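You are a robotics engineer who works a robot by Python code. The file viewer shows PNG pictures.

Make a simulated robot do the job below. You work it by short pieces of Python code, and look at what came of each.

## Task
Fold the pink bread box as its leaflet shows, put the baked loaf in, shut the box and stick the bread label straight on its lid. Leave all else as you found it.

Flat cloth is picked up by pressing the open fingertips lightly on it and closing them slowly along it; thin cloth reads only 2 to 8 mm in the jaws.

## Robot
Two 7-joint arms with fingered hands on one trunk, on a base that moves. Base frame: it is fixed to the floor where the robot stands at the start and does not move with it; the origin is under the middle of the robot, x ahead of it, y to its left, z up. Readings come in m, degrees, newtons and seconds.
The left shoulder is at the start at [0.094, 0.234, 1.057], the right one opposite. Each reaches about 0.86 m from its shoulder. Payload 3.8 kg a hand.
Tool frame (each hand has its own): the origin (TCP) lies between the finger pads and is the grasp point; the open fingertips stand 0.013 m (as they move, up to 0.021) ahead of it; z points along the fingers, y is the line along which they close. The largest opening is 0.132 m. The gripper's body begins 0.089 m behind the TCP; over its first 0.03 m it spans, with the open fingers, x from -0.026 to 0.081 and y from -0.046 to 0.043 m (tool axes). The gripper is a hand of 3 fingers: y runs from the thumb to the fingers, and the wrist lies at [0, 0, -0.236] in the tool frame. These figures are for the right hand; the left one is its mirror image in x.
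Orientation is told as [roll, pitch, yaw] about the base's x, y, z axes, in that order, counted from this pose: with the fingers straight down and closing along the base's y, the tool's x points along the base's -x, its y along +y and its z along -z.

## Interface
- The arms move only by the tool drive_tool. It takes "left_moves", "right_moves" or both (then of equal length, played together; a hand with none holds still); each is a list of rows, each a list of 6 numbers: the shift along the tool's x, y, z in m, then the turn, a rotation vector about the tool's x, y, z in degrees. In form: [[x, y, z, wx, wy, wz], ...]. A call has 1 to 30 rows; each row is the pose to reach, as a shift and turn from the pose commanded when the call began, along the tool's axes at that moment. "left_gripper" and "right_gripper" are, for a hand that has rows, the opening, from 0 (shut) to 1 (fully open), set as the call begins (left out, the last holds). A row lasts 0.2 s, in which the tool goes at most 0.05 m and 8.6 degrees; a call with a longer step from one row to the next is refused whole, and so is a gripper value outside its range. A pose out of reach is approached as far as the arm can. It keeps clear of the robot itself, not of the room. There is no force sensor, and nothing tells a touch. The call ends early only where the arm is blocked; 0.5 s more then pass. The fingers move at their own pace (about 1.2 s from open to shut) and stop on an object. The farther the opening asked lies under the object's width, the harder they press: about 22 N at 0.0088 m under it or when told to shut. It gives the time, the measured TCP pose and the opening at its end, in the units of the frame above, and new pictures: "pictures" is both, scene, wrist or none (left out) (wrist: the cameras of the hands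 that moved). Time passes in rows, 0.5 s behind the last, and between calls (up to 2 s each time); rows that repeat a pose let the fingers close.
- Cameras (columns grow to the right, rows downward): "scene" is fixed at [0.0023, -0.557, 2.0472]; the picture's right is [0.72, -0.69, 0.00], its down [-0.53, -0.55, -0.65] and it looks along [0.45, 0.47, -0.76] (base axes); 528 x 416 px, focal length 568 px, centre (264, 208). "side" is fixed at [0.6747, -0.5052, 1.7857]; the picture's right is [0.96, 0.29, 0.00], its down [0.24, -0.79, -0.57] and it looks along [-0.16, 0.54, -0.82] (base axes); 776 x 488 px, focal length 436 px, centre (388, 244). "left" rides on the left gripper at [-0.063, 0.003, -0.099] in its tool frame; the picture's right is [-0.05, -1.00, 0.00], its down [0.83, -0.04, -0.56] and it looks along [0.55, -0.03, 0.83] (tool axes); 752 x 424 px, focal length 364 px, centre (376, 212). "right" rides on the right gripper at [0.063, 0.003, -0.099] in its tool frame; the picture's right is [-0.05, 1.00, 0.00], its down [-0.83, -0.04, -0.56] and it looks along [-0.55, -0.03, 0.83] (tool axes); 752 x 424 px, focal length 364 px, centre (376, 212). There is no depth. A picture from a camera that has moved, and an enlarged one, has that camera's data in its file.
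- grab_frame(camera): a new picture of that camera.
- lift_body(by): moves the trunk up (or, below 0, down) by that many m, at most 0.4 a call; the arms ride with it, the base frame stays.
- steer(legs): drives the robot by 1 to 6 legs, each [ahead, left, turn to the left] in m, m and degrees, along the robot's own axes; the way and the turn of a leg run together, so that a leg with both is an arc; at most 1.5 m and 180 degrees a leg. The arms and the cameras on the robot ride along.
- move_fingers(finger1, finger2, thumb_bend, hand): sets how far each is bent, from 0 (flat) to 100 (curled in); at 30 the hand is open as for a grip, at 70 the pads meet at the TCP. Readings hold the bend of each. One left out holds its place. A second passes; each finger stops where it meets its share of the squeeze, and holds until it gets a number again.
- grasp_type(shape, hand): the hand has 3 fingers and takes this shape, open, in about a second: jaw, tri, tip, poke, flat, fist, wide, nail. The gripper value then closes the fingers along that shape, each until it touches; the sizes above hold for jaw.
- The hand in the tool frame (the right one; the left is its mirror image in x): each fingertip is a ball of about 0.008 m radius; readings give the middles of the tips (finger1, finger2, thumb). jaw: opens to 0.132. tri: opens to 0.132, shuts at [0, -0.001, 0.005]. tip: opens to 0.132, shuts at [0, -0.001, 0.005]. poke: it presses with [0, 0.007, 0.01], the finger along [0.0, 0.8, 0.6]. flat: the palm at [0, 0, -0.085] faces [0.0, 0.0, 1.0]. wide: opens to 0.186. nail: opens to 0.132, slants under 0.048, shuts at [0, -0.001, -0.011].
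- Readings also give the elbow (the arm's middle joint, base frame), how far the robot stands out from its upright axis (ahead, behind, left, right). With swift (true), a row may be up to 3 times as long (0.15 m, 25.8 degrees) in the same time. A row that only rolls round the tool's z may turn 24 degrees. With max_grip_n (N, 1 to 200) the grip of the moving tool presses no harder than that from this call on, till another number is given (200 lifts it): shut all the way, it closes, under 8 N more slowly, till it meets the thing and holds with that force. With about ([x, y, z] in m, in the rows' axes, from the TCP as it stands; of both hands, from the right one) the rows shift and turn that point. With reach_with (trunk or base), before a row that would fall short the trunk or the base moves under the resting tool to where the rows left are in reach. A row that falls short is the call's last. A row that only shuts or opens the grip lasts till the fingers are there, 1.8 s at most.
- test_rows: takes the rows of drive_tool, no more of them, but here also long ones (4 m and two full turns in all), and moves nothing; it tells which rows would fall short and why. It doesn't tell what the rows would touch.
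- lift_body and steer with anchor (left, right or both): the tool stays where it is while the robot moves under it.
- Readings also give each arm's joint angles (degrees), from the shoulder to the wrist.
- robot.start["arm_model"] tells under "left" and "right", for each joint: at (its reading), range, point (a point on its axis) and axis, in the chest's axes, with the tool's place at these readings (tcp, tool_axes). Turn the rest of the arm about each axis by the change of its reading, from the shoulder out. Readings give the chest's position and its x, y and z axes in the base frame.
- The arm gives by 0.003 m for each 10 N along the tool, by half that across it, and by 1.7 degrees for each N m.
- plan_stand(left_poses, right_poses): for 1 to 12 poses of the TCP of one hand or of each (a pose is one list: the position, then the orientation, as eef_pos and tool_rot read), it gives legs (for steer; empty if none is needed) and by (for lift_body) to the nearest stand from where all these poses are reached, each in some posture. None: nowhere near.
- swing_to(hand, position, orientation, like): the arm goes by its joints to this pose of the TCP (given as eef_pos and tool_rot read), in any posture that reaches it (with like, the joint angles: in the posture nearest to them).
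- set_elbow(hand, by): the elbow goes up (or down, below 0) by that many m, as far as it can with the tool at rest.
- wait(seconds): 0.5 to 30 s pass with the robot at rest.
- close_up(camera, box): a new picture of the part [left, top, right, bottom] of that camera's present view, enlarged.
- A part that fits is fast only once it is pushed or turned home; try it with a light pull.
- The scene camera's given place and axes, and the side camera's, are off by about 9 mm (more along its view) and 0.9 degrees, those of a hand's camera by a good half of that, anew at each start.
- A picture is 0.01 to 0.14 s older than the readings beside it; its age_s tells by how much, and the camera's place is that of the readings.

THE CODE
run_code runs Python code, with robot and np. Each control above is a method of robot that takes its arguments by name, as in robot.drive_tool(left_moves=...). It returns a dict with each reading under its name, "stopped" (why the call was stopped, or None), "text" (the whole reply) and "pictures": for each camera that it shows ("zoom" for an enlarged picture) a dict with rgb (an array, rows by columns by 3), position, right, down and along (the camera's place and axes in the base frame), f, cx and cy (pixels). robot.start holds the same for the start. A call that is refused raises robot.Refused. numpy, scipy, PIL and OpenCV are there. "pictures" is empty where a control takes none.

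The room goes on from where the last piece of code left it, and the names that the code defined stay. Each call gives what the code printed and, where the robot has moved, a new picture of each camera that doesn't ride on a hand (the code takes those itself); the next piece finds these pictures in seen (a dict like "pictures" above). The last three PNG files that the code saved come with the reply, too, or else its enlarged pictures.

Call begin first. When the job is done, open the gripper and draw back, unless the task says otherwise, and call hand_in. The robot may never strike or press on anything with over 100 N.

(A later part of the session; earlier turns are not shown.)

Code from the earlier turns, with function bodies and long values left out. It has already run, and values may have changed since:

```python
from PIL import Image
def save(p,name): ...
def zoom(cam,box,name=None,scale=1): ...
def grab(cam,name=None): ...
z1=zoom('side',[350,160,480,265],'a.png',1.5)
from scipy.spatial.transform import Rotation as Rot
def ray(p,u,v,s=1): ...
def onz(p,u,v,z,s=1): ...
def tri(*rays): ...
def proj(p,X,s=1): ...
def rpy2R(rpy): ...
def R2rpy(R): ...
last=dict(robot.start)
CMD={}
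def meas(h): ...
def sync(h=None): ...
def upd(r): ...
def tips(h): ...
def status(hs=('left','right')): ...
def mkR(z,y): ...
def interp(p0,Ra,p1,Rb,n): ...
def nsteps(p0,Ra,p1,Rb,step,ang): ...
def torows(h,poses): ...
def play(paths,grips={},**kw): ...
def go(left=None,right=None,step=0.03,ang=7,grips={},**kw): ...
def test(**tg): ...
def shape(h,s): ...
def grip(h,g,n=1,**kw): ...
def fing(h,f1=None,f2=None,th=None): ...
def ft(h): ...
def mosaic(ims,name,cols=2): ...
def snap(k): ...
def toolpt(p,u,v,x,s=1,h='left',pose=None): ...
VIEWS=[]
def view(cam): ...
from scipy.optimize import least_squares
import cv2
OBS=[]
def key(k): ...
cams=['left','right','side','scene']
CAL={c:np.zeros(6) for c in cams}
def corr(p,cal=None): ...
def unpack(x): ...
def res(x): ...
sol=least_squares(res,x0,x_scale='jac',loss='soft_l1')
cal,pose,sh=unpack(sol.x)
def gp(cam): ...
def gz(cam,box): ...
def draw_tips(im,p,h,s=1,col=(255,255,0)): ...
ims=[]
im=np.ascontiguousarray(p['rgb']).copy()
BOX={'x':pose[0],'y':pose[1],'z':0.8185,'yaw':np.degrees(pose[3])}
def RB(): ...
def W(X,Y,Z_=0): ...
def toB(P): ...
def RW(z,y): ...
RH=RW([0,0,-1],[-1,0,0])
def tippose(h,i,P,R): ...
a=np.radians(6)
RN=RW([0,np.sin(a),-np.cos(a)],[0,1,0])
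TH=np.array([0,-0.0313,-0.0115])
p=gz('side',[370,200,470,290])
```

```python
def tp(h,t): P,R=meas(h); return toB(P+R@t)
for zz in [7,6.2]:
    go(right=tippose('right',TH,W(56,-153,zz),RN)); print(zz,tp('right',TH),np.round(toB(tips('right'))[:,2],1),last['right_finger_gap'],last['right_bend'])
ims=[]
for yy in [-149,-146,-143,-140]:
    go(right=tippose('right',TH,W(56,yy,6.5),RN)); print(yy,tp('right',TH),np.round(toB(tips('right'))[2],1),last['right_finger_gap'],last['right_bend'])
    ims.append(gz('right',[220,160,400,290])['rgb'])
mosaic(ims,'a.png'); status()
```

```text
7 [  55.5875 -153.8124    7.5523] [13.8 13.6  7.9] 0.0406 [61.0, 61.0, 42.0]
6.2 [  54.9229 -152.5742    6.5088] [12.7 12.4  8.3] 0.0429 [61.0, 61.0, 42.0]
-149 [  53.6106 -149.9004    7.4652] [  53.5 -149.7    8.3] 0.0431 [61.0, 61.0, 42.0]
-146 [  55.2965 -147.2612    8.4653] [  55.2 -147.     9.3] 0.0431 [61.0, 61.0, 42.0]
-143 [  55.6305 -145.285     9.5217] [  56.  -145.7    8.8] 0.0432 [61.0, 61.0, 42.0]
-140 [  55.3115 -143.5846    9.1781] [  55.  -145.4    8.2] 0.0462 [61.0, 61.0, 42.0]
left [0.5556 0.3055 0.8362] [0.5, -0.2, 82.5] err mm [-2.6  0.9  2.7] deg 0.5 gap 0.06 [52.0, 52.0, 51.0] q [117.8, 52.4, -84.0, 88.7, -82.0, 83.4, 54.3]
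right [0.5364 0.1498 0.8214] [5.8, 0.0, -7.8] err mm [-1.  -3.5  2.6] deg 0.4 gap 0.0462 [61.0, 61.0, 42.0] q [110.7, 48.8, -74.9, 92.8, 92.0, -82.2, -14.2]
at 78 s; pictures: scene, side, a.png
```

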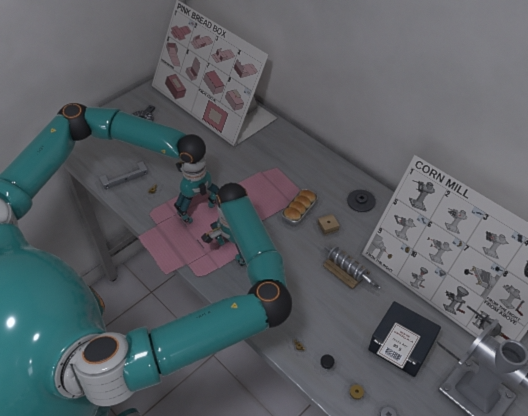

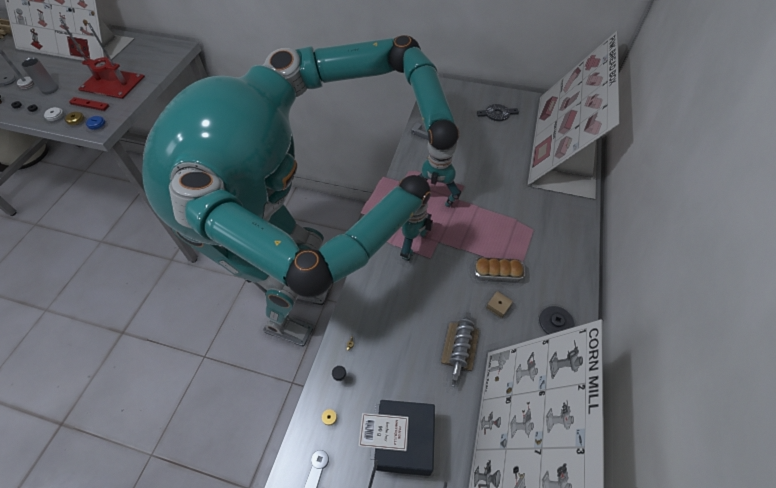

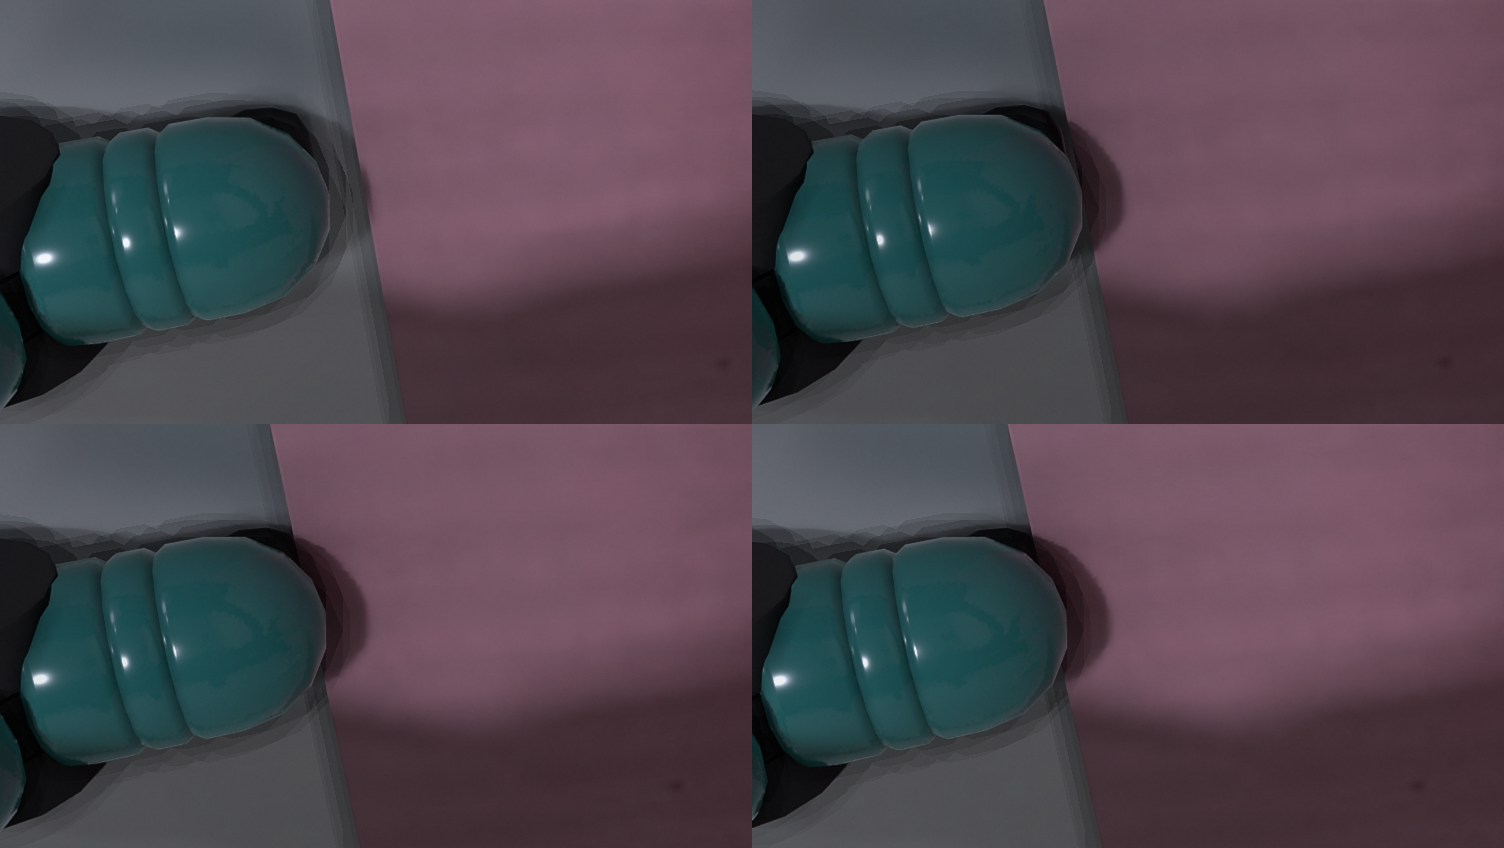

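```python
ims=[]
for yy,zz in [(-140.5,10),(-140.5,14),(-139.5,19),(-138,25)]:
    go(right=tippose('right',TH,W(56,yy,zz),RN)); print(yy,tp('right',TH),np.round(toB(tips('right'))[2],1),last['right_finger_gap'],last['right_bend'])
    ims.append(gp('right')['rgb'])
mosaic(ims,'a.png'); status()
```

```text
-140.5 [  57.9336 -143.0768    9.1217] [  58.4 -143.1    8.2] 0.0463 [61.0, 61.0, 43.0]
-140.5 [  54.6887 -143.6185   13.4652] [  55.3 -143.6   13.4] 0.0423 [61.0, 61.0, 43.0]
-139.5 [  55.3438 -143.2302   17.2652] [  56.  -142.3   17.8] 0.0423 [61.0, 61.0, 43.0]
-138 [  55.6437 -141.7771   25.1653] [  56.  -142.    25.7] 0.0423 [61.0, 61.0, 43.0]
left [0.5571 0.3063 0.8349] [0.3, -0.2, 82.5] err mm [-1.1  1.7  1.4] deg 0.4 gap 0.0594 [52.0, 52.0, 52.0] q [117.8, 52.5, -84.0, 88.8, -82.2, 83.3, 54.2]
right [0.5368 0.1516 0.8375] [6.0, 0.0, -7.5] err mm [-0.8 -3.7  0.2] deg 0.0 gap 0.0423 [61.0, 61.0, 43.0] q [111.8, 48.9, -73.8, 92.7, 93.2, -83.6, -14.2]
at 80 s; pictures: scene, side, a.png
```

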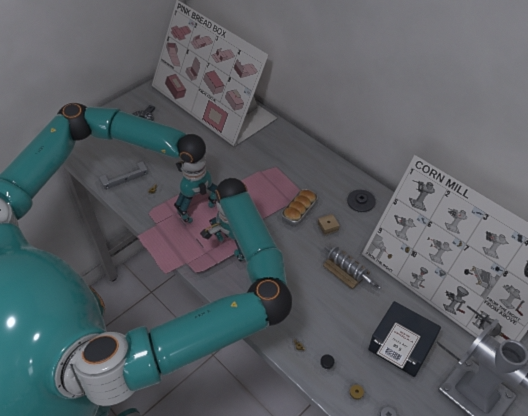

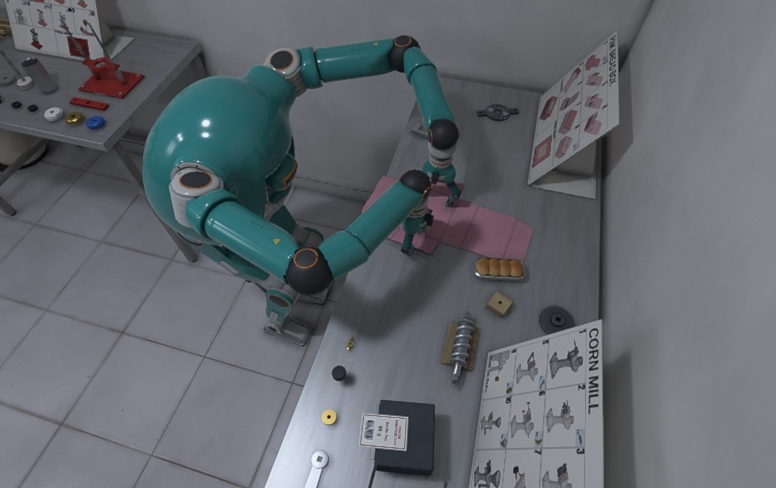

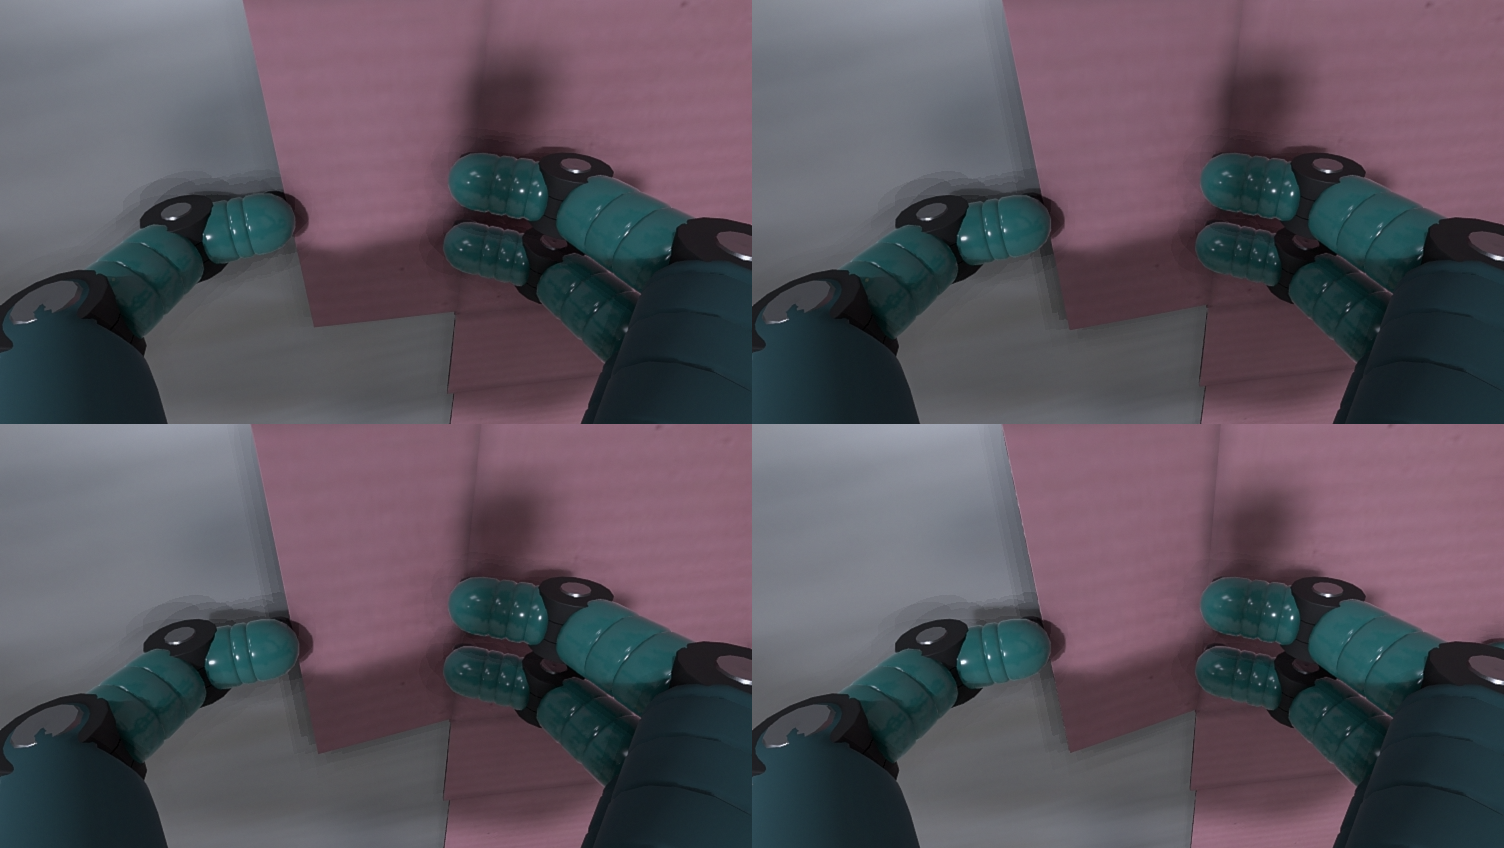

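```python
def arcR(th,r=57.0,off=(-5.4,7)): 
    t=np.radians(th); return W(56,-81.5-r*np.cos(t)+off[0],r*np.sin(t)+off[1])
play({'right':[tippose('right',TH,arcR(t,56.5),RN) for t in range(22,56,3)]}); print(tp('right',TH),last['right_finger_gap'])
p1=gp('right')
go(right=tippose('right',TH,W(56,-160,52),RN),step=0.01)
p2=gp('right'); p3=gz('side',[350,160,480,280]); p4=gp('left')
mosaic([p1['rgb'],p2['rgb'],p3['rgb'],p4['rgb']],'a.png'); status()
```

```text
[  54.5826 -120.1675   54.1524] 0.0423
left [0.5569 0.3061 0.8353] [0.4, -0.1, 82.5] err mm [-1.3  1.5  1.8] deg 0.4 gap 0.0592 [52.0, 52.0, 52.0] q [118.0, 52.5, -83.9, 88.7, -81.9, 83.5, 54.1]
right [0.534  0.1334 0.8652] [6.3, -0.1, -7.3] err mm [-0.8 -0.1  0.9] deg 0.4 gap 0.0423 [61.0, 61.0, 42.0] q [113.7, 53.2, -72.5, 95.1, 96.1, -85.5, -15.3]
at 84 s; pictures: scene, side, a.png
```

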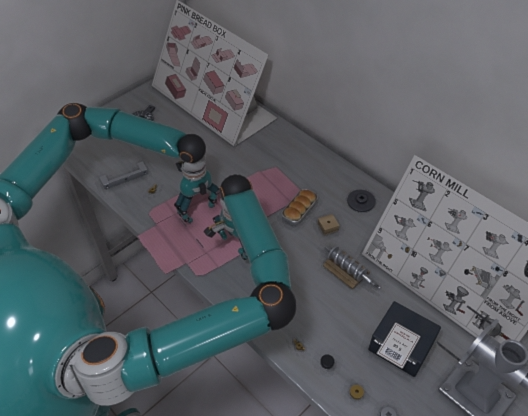

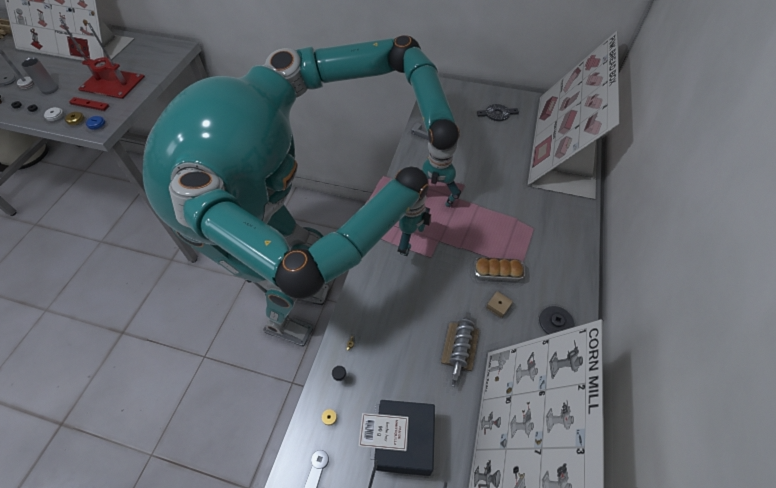

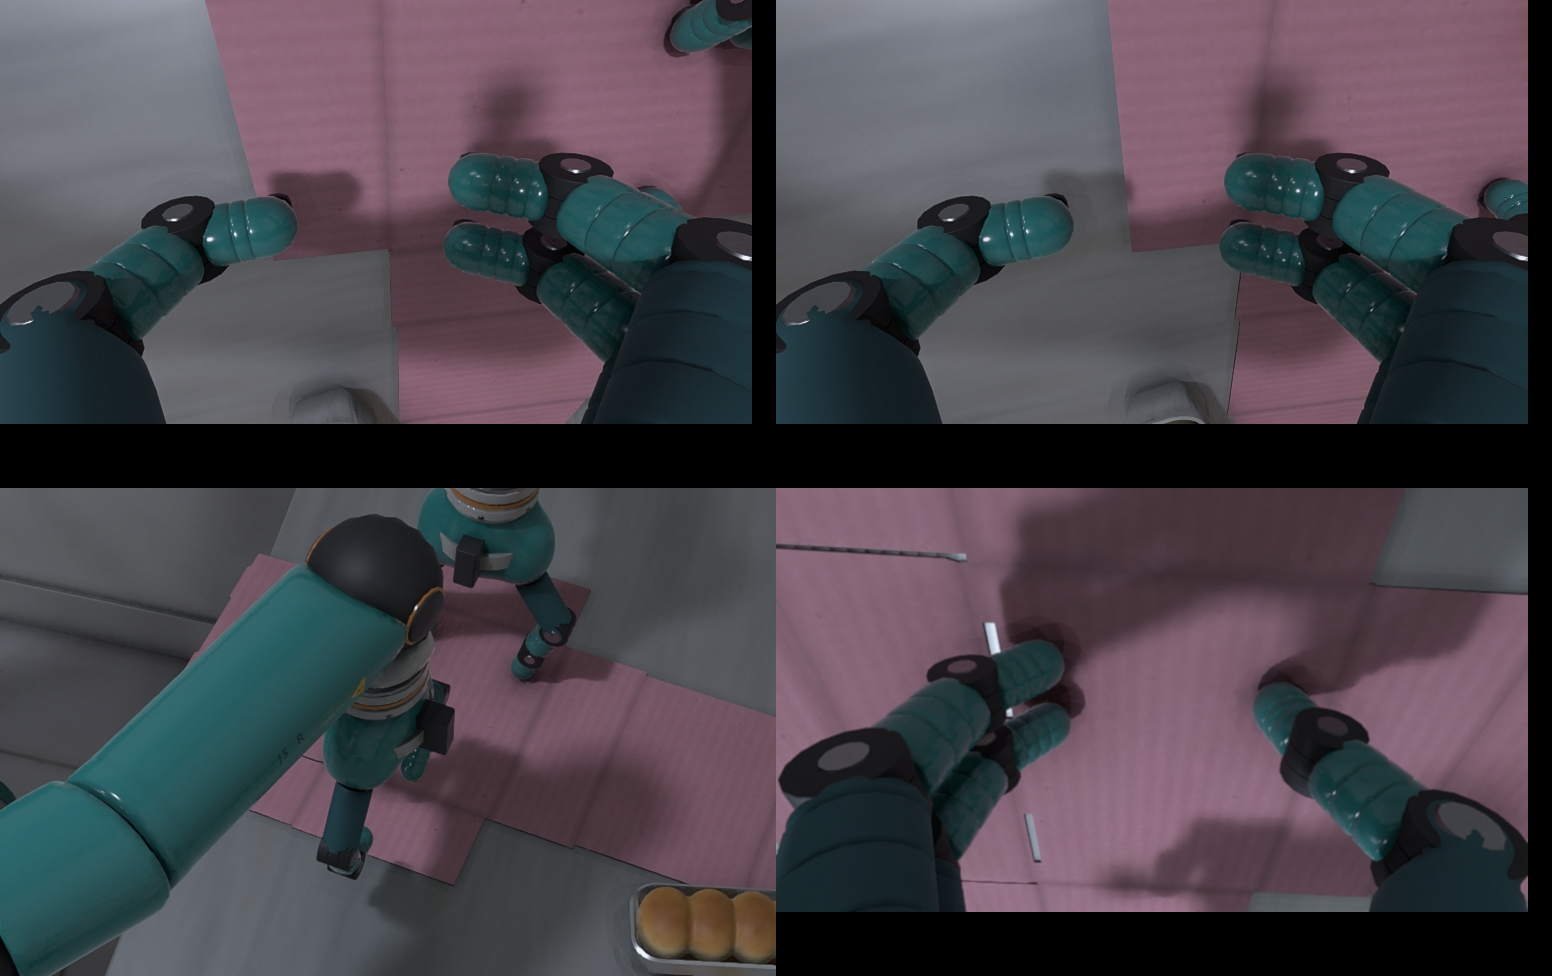

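```python
def res2(x): return np.r_[res(x),(x[26]-0.8218)/0.0002]
sol=least_squares(res2,sol.x,x_scale='jac',loss='soft_l1'); cal,pose,sh=unpack(sol.x)
print(np.sqrt(np.mean(sol.fun**2))); print(pose,np.degrees(pose[3])); print(sh)
for c in cams: print(c,cal[c][:3]*1000,np.degrees(cal[c][3:]))
CAL.update({c:cal[c].copy() for c in cams})
BOX.update(x=pose[0],y=pose[1],yaw=np.degrees(pose[3]))
def ortho(p,X0,X1,Y0,Y1,Zp=1.5,s=4,grid=10):
    Xs=np.arange(X0,X1,1/s); Ys=np.arange(Y1,Y0,-1/s); XX,YY=np.meshgrid(Xs,Ys)
    P=np.array([BOX['x'],BOX['y'],BOX['z']])+np.stack([XX,YY,XX*0+Zp],-1)@RB().T/1000
    uv=proj(p,P).astype(np.float32)-0.5
    im=cv2.remap(np.ascontiguousarray(p['rgb']),uv[...,0],uv[...,1],cv2.INTER_CUBIC)
    if grid:
        for X in range(int(np.ceil(X0/grid)*grid),int(X1),grid):
            u=int((X-X0)*s); cv2.line(im,(u,0),(u,8),(255,255,0),1)
            if X%(2*grid)==0: cv2.putText(im,str(X),(u-10,22),0,0.35,(255,255,0),1)
        for Y in range(int(np.ceil(Y0/grid)*grid),int(Y1),grid):
            v=int((Y1-Y)*s); cv2.line(im,(0,v),(8,v),(255,255,0),1)
            if Y%(2*grid)==0: cv2.putText(im,str(Y),(10,v+4),0,0.35,(255,255,0),1)
    return im
Image.fromarray(ortho(corr(z1),-140,200,-150,150)).save('a.png')
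Image.fromarray(ortho(corr(VIEWS[4]),-140,200,-150,150)).save('b.png')
```

```text
1.1913825354054002
[ 0.4957  0.2672  0.8218 -0.1302] -7.461663974877443
{'roll': array([-122.8596,   75.5762]), 'ear1': array([-61.0858, 127.7924]), 'ear2': array([-41.4969, 137.6709]), 'side_B': array([112.82  , 139.6428]), 'base_B': array([114.    ,  81.6448]), 'back': array([173.9042,  80.9526]), 'lid': array([285.8283,  77.3832]), 'tuck': array([337.1253,  61.278 ])}
left [-3.17   -6.393   3.6863] [ 0.2462 -0.3586 -0.3563]
right [0.7849 1.0322 0.01  ] [-0.2112 -0.2706 -0.8697]
side [-4.2015 -0.1063 -1.3943] [ 0.1467 -0.5776  0.1803]
scene [-1.353   0.2201 -6.2501] [-0.294  -0.5247 -0.1363]
at 84 s; pictures: a.png, b.png
```

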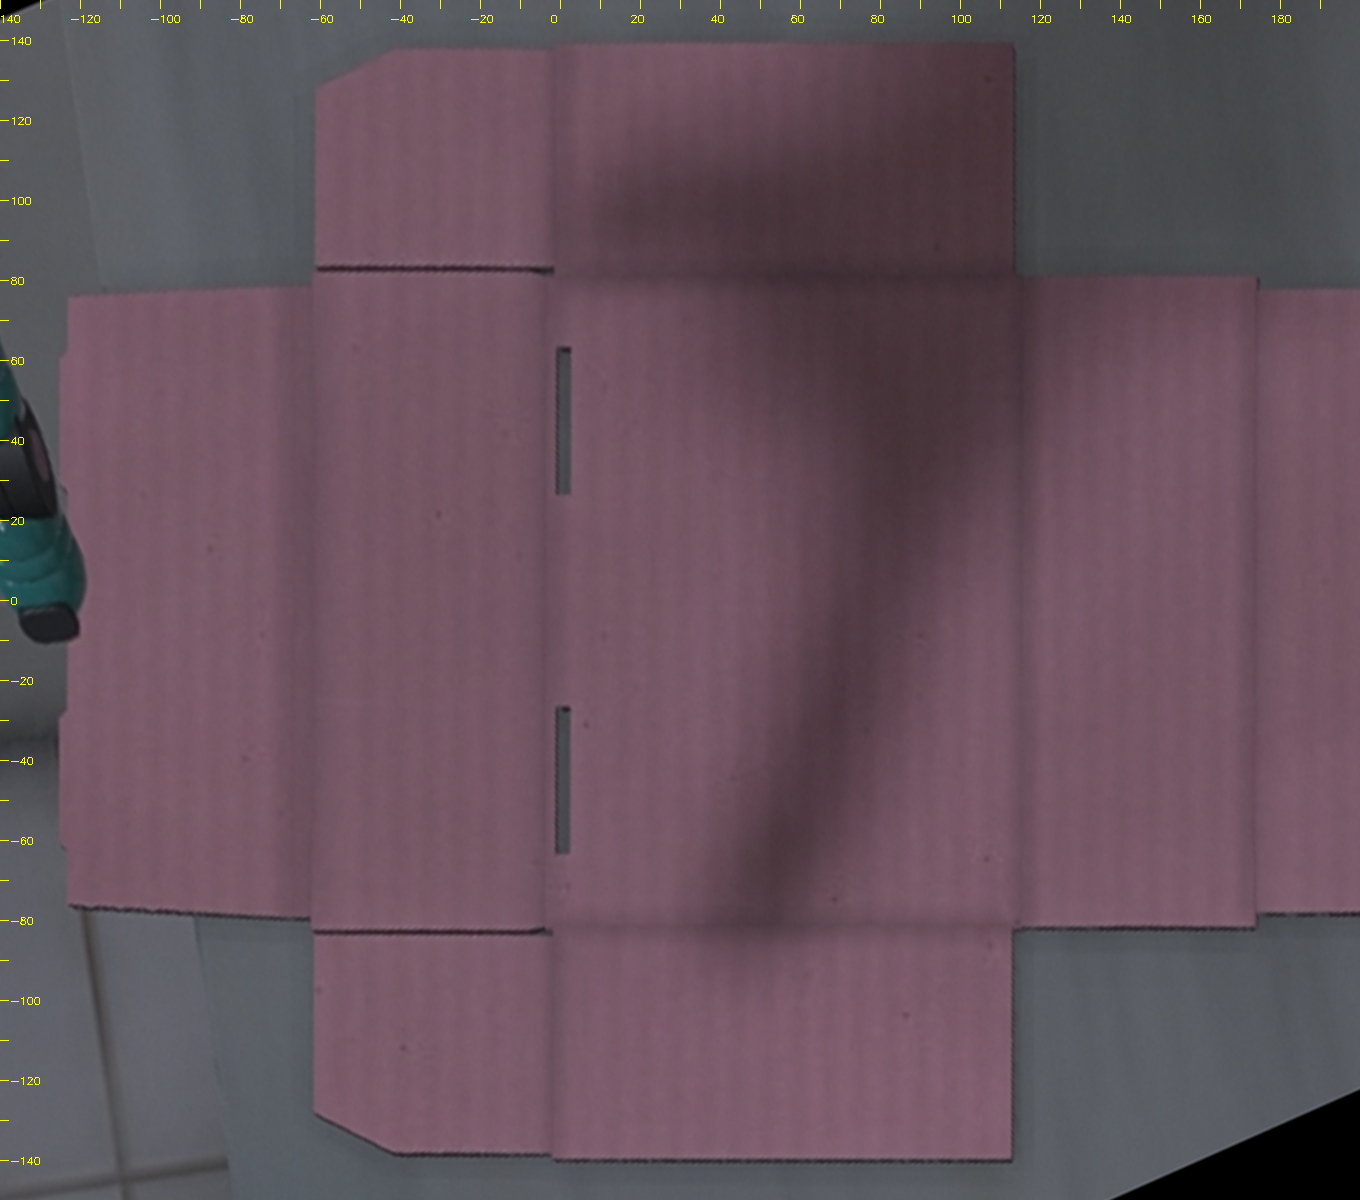

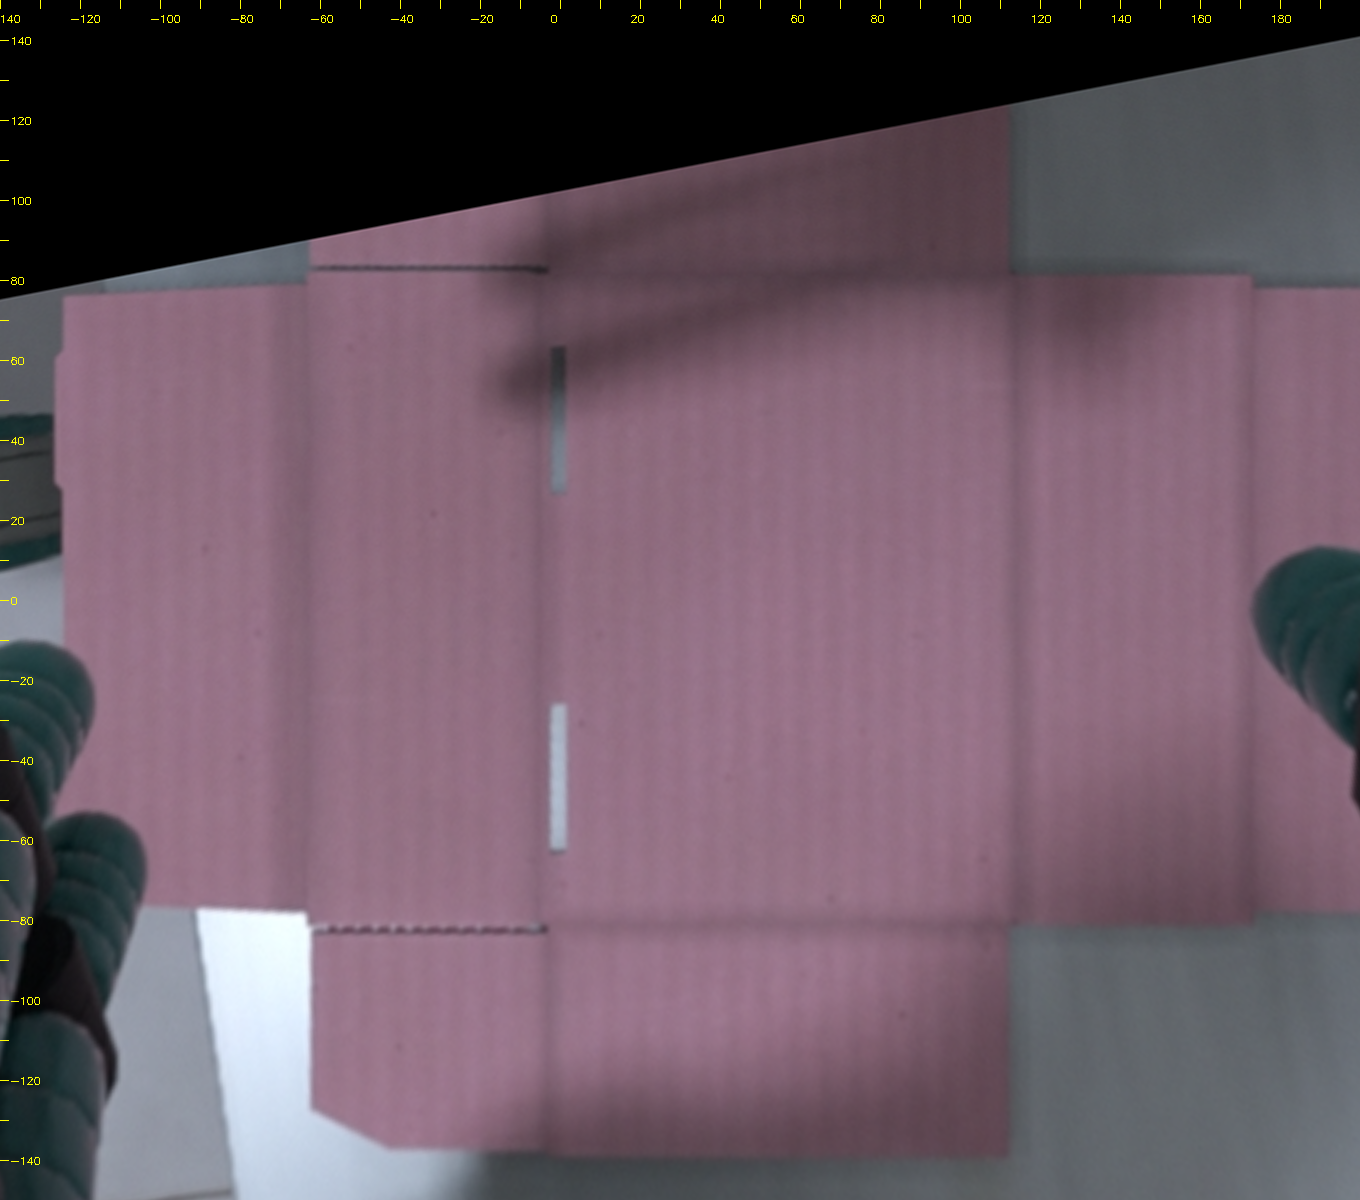

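```python
ANG=dict(sR=0,sL=0,eR=0,eL=0,front=0,roll=0,back=0,lid=0,tuck=0)
def hinge(pt,ax,deg):
    T=np.eye(4); Rm=Rot.from_rotvec(np.array(ax,float)*np.radians(deg)).as_matrix(); T[:3,:3]=Rm; T[:3,3]=np.array(pt)-Rm@np.array(pt); return T
HZ=0.8
def frames(A):
    T={'base':np.eye(4)}
    for s,sg in (('L',1),('R',-1)):
        T['s'+s]=hinge([0,81*sg,HZ],[sg,0,0],A['s'+s]); T['e'+s]=T['s'+s]@hinge([-2,0,HZ],[0,1,0],A['e'+s])
    T['front']=hinge([-4,0,HZ],[0,1,0],A['front']); T['strip']=T['front']@hinge([-62.5,0,HZ],[0,1,0],A['roll']/2); T['roll']=T['strip']@hinge([-67,0,HZ],[0,1,0],A['roll']/2)
    T['back']=hinge([114.5,0,HZ],[0,-1,0],A['back']); T['lid']=T['back']@hinge([174,0,HZ],[0,-1,0],A['lid']); T['tuck']=T['lid']@hinge([286,0,HZ],[0,-1,0],A['tuck'])
    return T
def sym(a): return a+[(x,-y) for x,y in a[::-1]]
POLY={'base':sym([(-4,81),(114.5,81)]),'front':sym([(-62.5,82),(-4,82)]),'strip':sym([(-67,78.5),(-62.5,78.5)]),
'roll':sym([(-123,28),(-125.5,29),(-125.5,61),(-123,62),(-123,76),(-67,78.5)]),'back':sym([(114.5,81),(174,81)]),'lid':sym([(174,77.5),(286,77.5)]),'tuck':sym([(286,73.5),(337,61.3)])}
for s,sg in (('L',1),('R',-1)):
    POLY['s'+s]=[(-2,81*sg),(113,81*sg),(113,139.6*sg),(-2,139.6*sg)]
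    POLY['e'+s]=[(-2,83.3*sg),(-2,138*sg),(-41.5,138*sg),(-61.3,128*sg),(-61.3,83.3*sg)]
def mpt(panel,X,Y,Zz=HZ,A=None,B=None):
    A=A or ANG; B=B or BOX
    q=(frames(A)[panel]@np.array([X,Y,Zz,1.]))[:3]
    return np.array([B['x'],B['y'],B['z']])+Rot.from_euler('z',B['yaw'],degrees=True).as_matrix()@q/1000
def overlay(p,s=1,panels=None,tipsof=()):
    im=np.ascontiguousarray(p['rgb']).copy()
    if s!=1: im=cv2.resize(im,None,fx=s,fy=s,interpolation=cv2.INTER_CUBIC)
    for k,poly in POLY.items():
        if panels and k not in panels: continue
        P=np.array([mpt(k,*q) for q in poly])
        for i in range(len(P)):
            a,b=P[i],P[(i+1)%len(P)]; da,db=(a-p['position'])@p['along'],(b-p['position'])@p['along']
            if da<0.02 and db<0.02: continue
            if da<0.02: a=a+(b-a)*(0.02-da)/(db-da)
            if db<0.02: b=b+(a-b)*(0.02-db)/(da-db)
            u,v=proj(p,a,s)-.5,proj(p,b,s)-.5
            cv2.line(im,tuple((u*16).astype(int).tolist()),tuple((v*16).astype(int).tolist()),(255,255,0),1,cv2.LINE_AA,4)
    for h in tipsof: draw_tips(im,p,h,s,(0,255,255))
    return im
def fit(ob,free,apply=True):
    def mk(x):
        A=dict(ANG);B=dict(BOX)
        for k,v in zip(free,x):
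            if k in A: A[k]=v
            else: B[k]=v/1000 if k in 'xyz' and k!='yaw' else v
        return A,B
    def f(x):
        A,B=mk(x); out=[]
        for o in ob:
            p=o[0]
            if len(o[1])==3:
                P=mpt(*o[1],A=A,B=B); out+=list((proj(p,P)-np.array(o[2]))*((P-p['position'])@p['along'])/p['f']*1000)
            else:
                P=mpt(o[1][0],*o[1][1:3],A=A,B=B); Q=mpt(o[1][0],*o[1][3:5],A=A,B=B); c,d=ray(p,*o[2]); n=np.cross(d,Q-P); out.append((P-c)@n/np.linalg.norm(n)*1000)
        return np.array(out)
    x0=[ANG[k] if k in ANG else (BOX[k] if k=='yaw' else BOX[k]*1000) for k in free]
    s_=least_squares(f,x0); A,B=mk(s_.x)
    print(dict(zip(free,np.round(s_.x,1).tolist())),'res mm',np.round(s_.fun,1))
    if apply: ANG.update(A);BOX.update(B)
p2=gp('right'); p3=gz('side',[380,170,560,290]); p4=gp('left')
mosaic([overlay(p) for p in (p2,p3,p4)],'a.png')
```

```text
at 84 s; pictures: a.png
```

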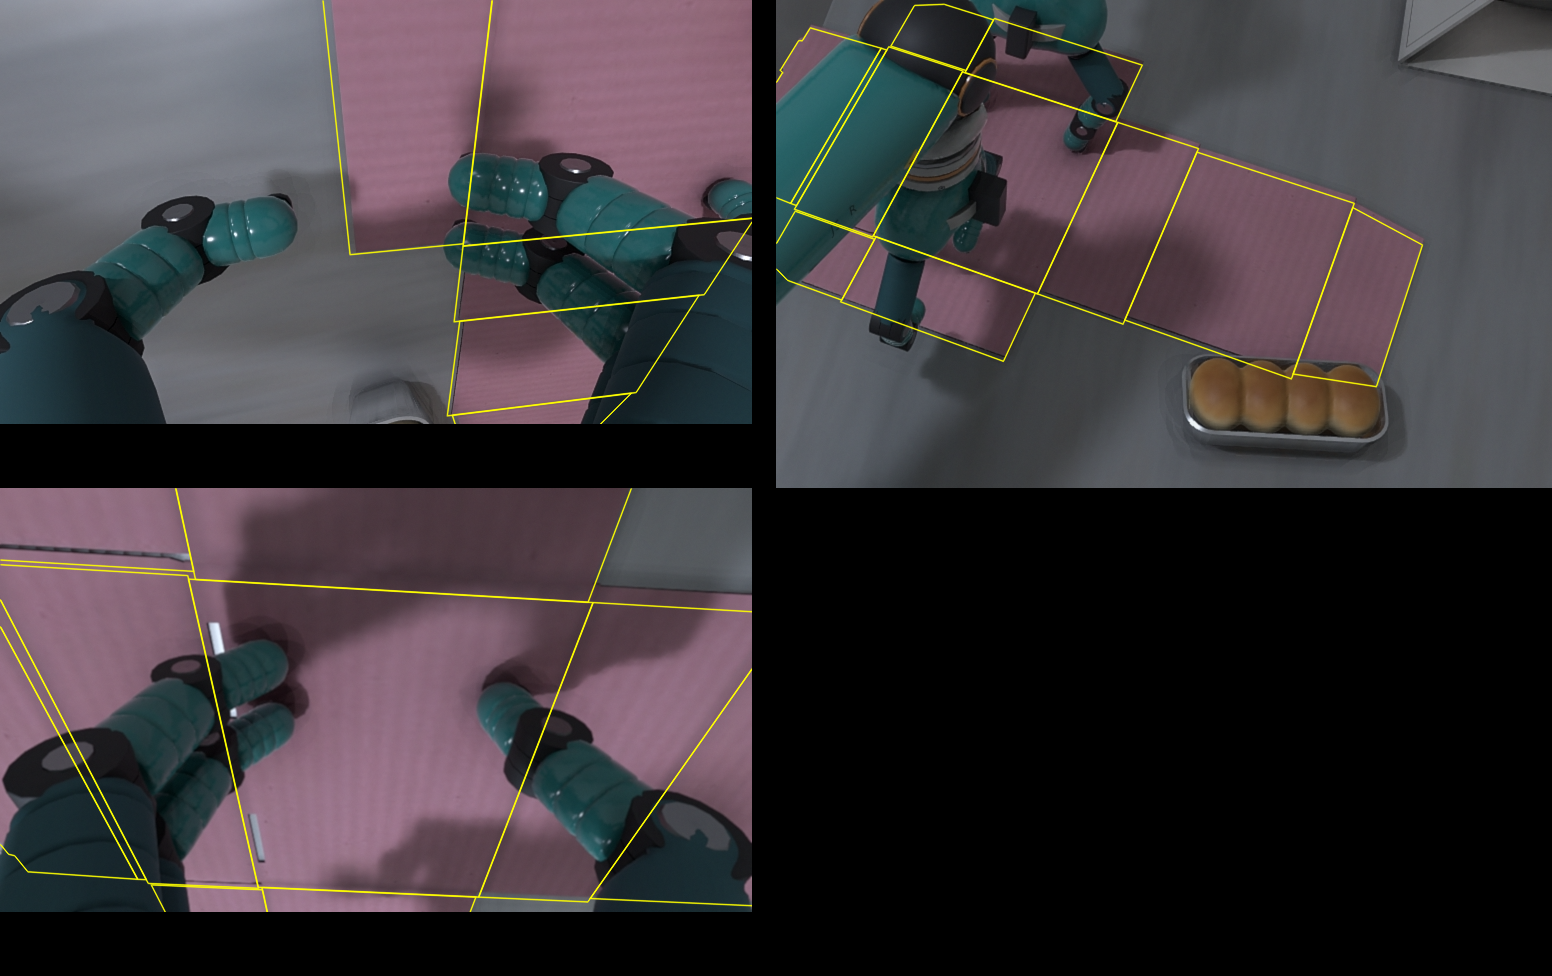

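```python
fit([(p2,('sR',113,-139.6),(356,252)),(p4,('base',113.5,81),(599,586-488+0)),(p4,('base',-2,82.5),(189,557-488)),(p3,('tuck',337,61.3),(1421-776,241)),(p3,('sR',113,-139.6),(1004-776,357))],['x','y','yaw'])
cp=CMD['left'][0].copy(); cp[2]-=0.002; cp[1]+=0.001; go(left=(cp,None))
go(right=tippose('right',TH,W(56,-153,14),RN))
go(right=tippose('right',TH,W(56,-152,7),RN))
go(right=tippose('right',TH,W(56,-142,7),RN),step=0.003); print(tp('right',TH),last['right_finger_gap']); status()
def ballR(ang,r,X=56): t=np.radians(ang); return W(X,-81-r*np.cos(t),HZ+r*np.sin(t))
ims=[]
for a0,a1 in [(9,21),(24,36),(39,51),(54,66)]:
    play({'right':[tippose('right',TH,ballR(t,62),RN) for t in range(a0,a1+1,3)]}); q=tp('right',TH); print(q,np.hypot(q[1]+81,q[2]),last['right_finger_gap'])
    ims.append(gp('right')['rgb'])
mosaic(ims,'a.png'); status()
```

```text
{'x': 495.6, 'y': 271.9, 'yaw': -7.7} res mm [ 0.9 -0.  -1.5  0.8  0.2  0.2  1.4  0.4 -0.1 -0.8]
[  57.0168 -142.9012    8.9781] 0.0462
left [0.5576 0.3068 0.8365] [0.5, -0.1, 82.6] err mm [-0.6  1.2  5. ] deg 0.5 gap 0.06 [52.0, 52.0, 52.0] q [117.8, 52.4, -84.0, 88.6, -82.0, 83.4, 54.2]
right [0.5372 0.1546 0.8212] [5.8, -0.1, -7.6] err mm [ 1.  -1.1  1.9] deg 0.3 gap 0.0462 [61.0, 61.0, 42.0] q [111.1, 48.5, -75.2, 92.6, 92.3, -81.8, -14.1]
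[  56.9177 -142.9146   22.8781] 66.00622638263741 0.0428
[  58.1445 -135.4697   39.8344] 67.48134707161458 0.0429
[  56.5283 -123.9883   53.0344] 68.26888910407267 0.043
[  56.7528 -108.321    61.878 ] 67.64116276546919 0.0432
left [0.5576 0.3063 0.8352] [0.6, -0.1, 82.5] err mm [-0.6  0.7  3.7] deg 0.6 gap 0.0583 [52.0, 52.0, 52.0] q [118.3, 52.7, -83.7, 88.7, -81.7, 83.8, 54.0]
right [0.5416 0.1889 0.8741] [5.8, -0.2, -7.6] err mm [ 0.6 -2.2  4.3] deg 0.3 gap 0.0432 [61.0, 61.0, 44.0] q [118.5, 44.0, -74.3, 87.1, 96.8, -86.3, -13.4]
at 95 s; pictures: scene, side, a.png
```

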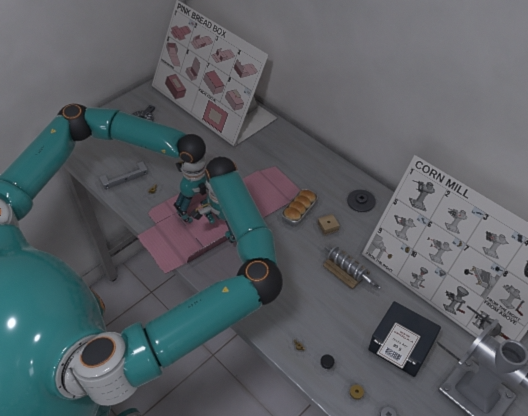

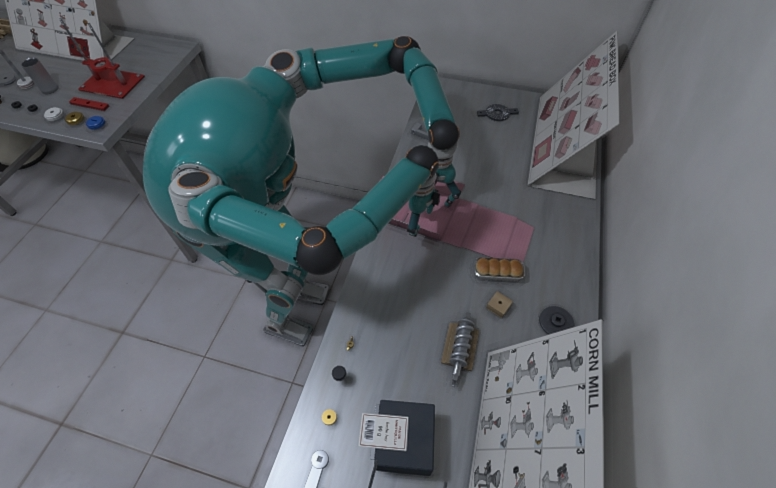

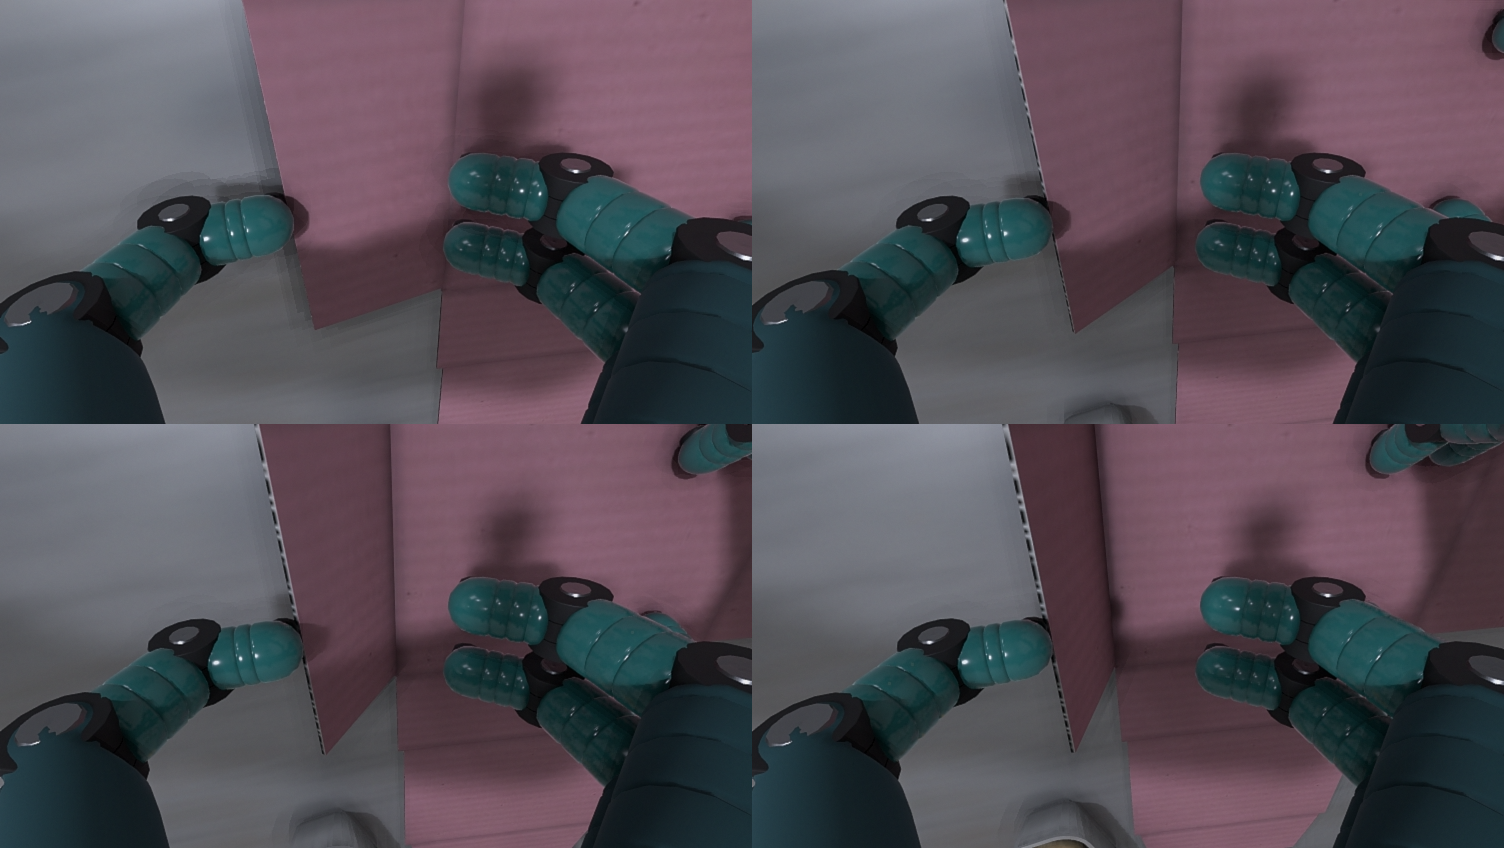

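```python
pa=gp('right')
play({'right':[tippose('right',TH,ballR(t,r),RN) for t,r in [(66,65),(64,68),(60,70),(55,72),(48,76),(40,80),(35,88)]]})
pb=gp('right'); pc_=gz('side',[350,160,480,280])
mosaic([pa['rgb'],pb['rgb'],pc_['rgb']],'a.png')
```

```text
at 96 s; pictures: scene, side, a.png
```

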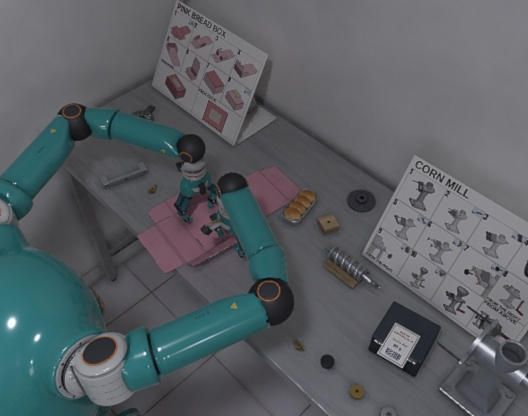

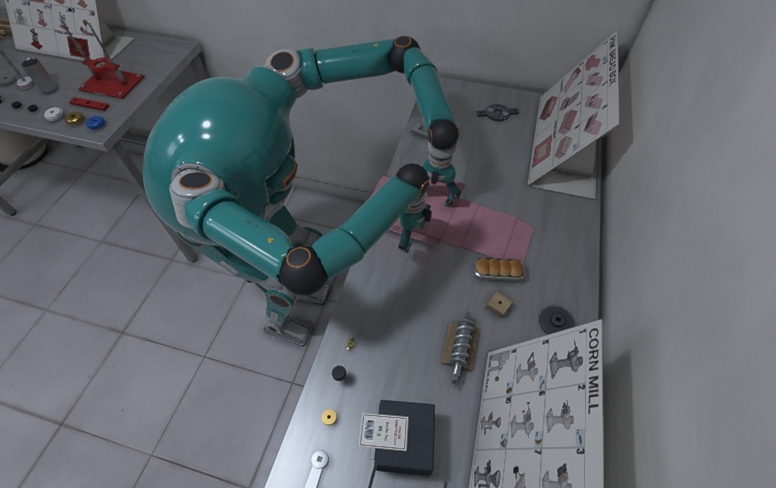

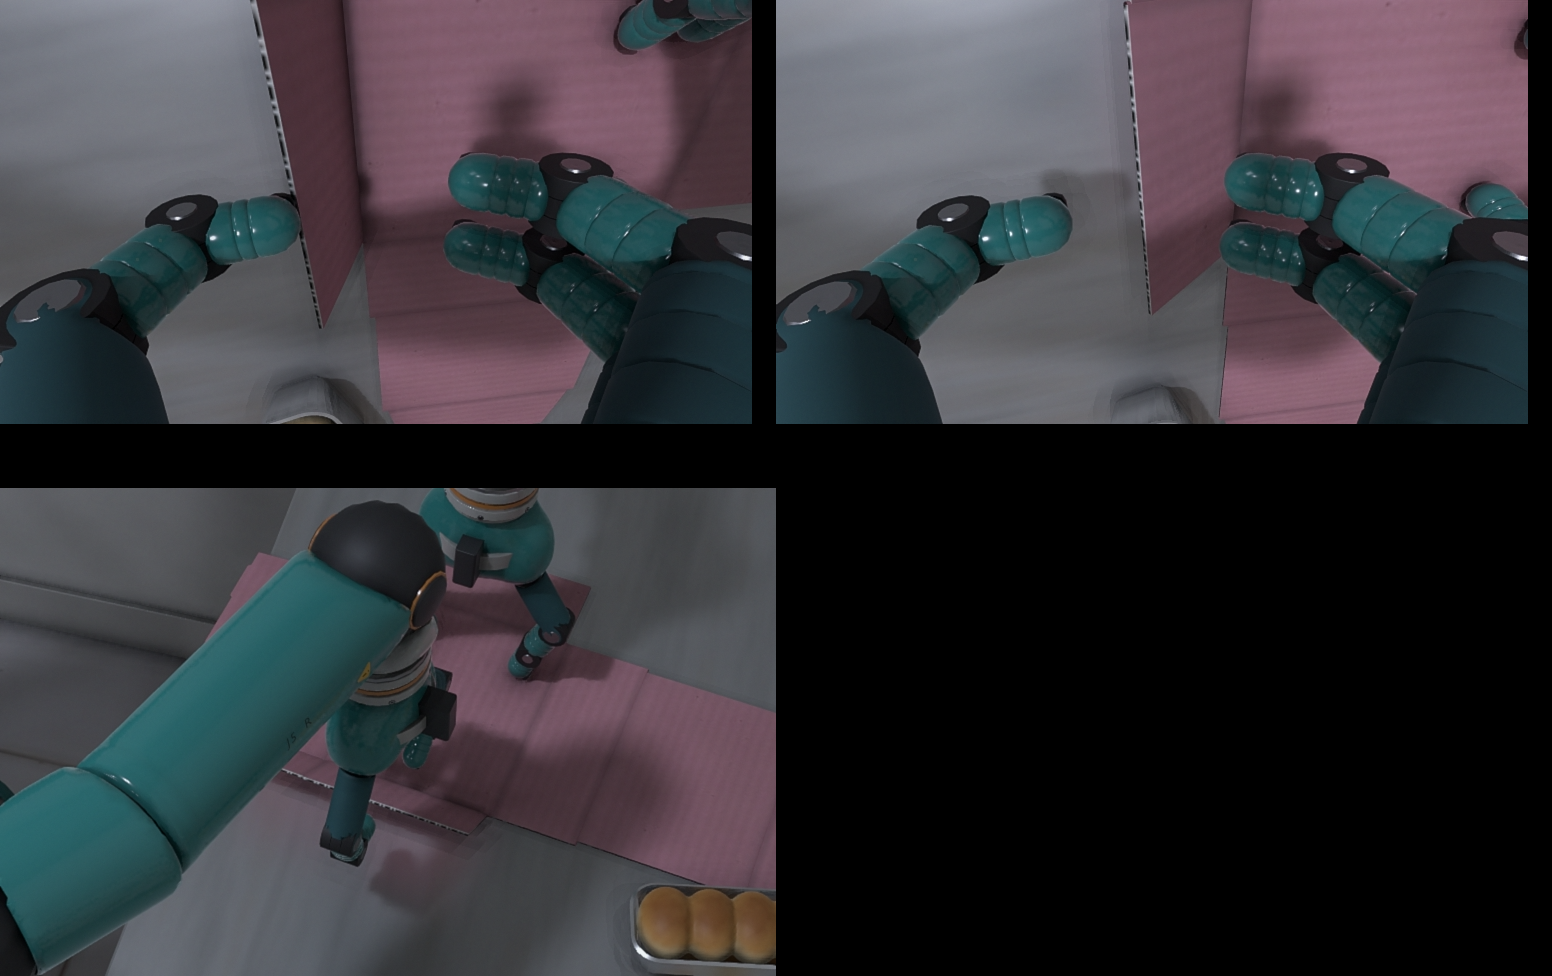

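```python
ANG['sR']=60
fit([(pa,('sR',113,-139.6),(321,327)),(pa,('sR',113,-81),(364,243))],['sR','x','y'],apply=False)
fit([(pb,('sR',113,-139.6),(1151-776,314)),(pb,('sR',-2,-139.6),(1126-776,2)),(pc_,('sR',113,-139.6),(469,833-488)),(pc_,('back',174,-81),(576,843-488)),(pc_,('sL',113,139.6),(590,587-488))],['sR','x','y','yaw'])
```

```text
{'sR': 68.5, 'x': 498.1, 'y': 274.4} res mm [-0.2  1.   0.3 -0.8]
{'sR': 39.4, 'x': 495.7, 'y': 272.8, 'yaw': -6.7} res mm [ 0.8 -0.2  0.6  1.  -0.6  0.8 -0.7  0.8 -0.2 -0.4]
at 96 s; pictures: none, as the robot has not moved
```

```python
go(right=(W(56,-150,90),None))
shape('right','jaw')
a=np.radians(25); RP=RW([0,np.sin(a),-np.cos(a)],[-1,0,0])
F2=np.array([-0.012,0.014,0.005])
go(right=tippose('right',F2,W(50,-160,70),RP),grips={'right':0.1}); ft('right')
go(right=tippose('right',F2,W(50,-160,25),RP)); status()
def sideball(sg,th,r=44,X=50,off=9.0):
    t=np.radians(th); return W(X,sg*(81+r*np.cos(t)+off*np.sin(t)),HZ+r*np.sin(t)-off*np.cos(t))
go(right=tippose('right',F2,sideball(-1,50),RP),step=0.01)
play({'right':[tippose('right',F2,sideball(-1,t),RP) for t in range(55,116,5)]}); print(tp('right',F2),toB(tips('right')))
pa=gp('left'); pa2=gp('right')
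play({'right':[tippose('right',F2,sideball(-1,t),RP) for t in range(110,64,-7)]})
pb=gp('left'); pb2=gp('right')
ANG['sR']=115; i1=[overlay(pa),overlay(pa2)]; ANG['sR']=87
mosaic(i1+[overlay(pb),overlay(pb2)],'a.png')
```

```text
jaw 0.0137 [66.0, 66.0, 65.0] [[11.7, 14.1, 5.1], [-12.2, 13.8, 5.1], [-0.5, -15.7, 4.2]]
left [0.5579 0.306  0.8358] [0.1, -0.1, 82.5] err mm [-0.3  0.4  4.3] deg 0.1 gap 0.0581 [52.0, 52.0, 53.0] q [119.2, 52.8, -85.3, 89.0, -81.3, 82.5, 54.2]
right [0.5384 0.0919 0.8444] [0.0, -25.2, 83.1] err mm [-0.5 -1.5 -0.6] deg 0.3 gap 0.0137 [66.0, 66.0, 65.0] q [97.0, 66.9, -60.8, 101.7, 99.8, -70.3, -118.2]
[ 49.8995 -71.917   45.6852] [[ 49.7426 -93.3185  35.5038]
 [ 50.1    -71.694   45.6799]
 [ 79.5708 -82.742   41.5126]]
at 109 s; pictures: scene, side, a.png
```

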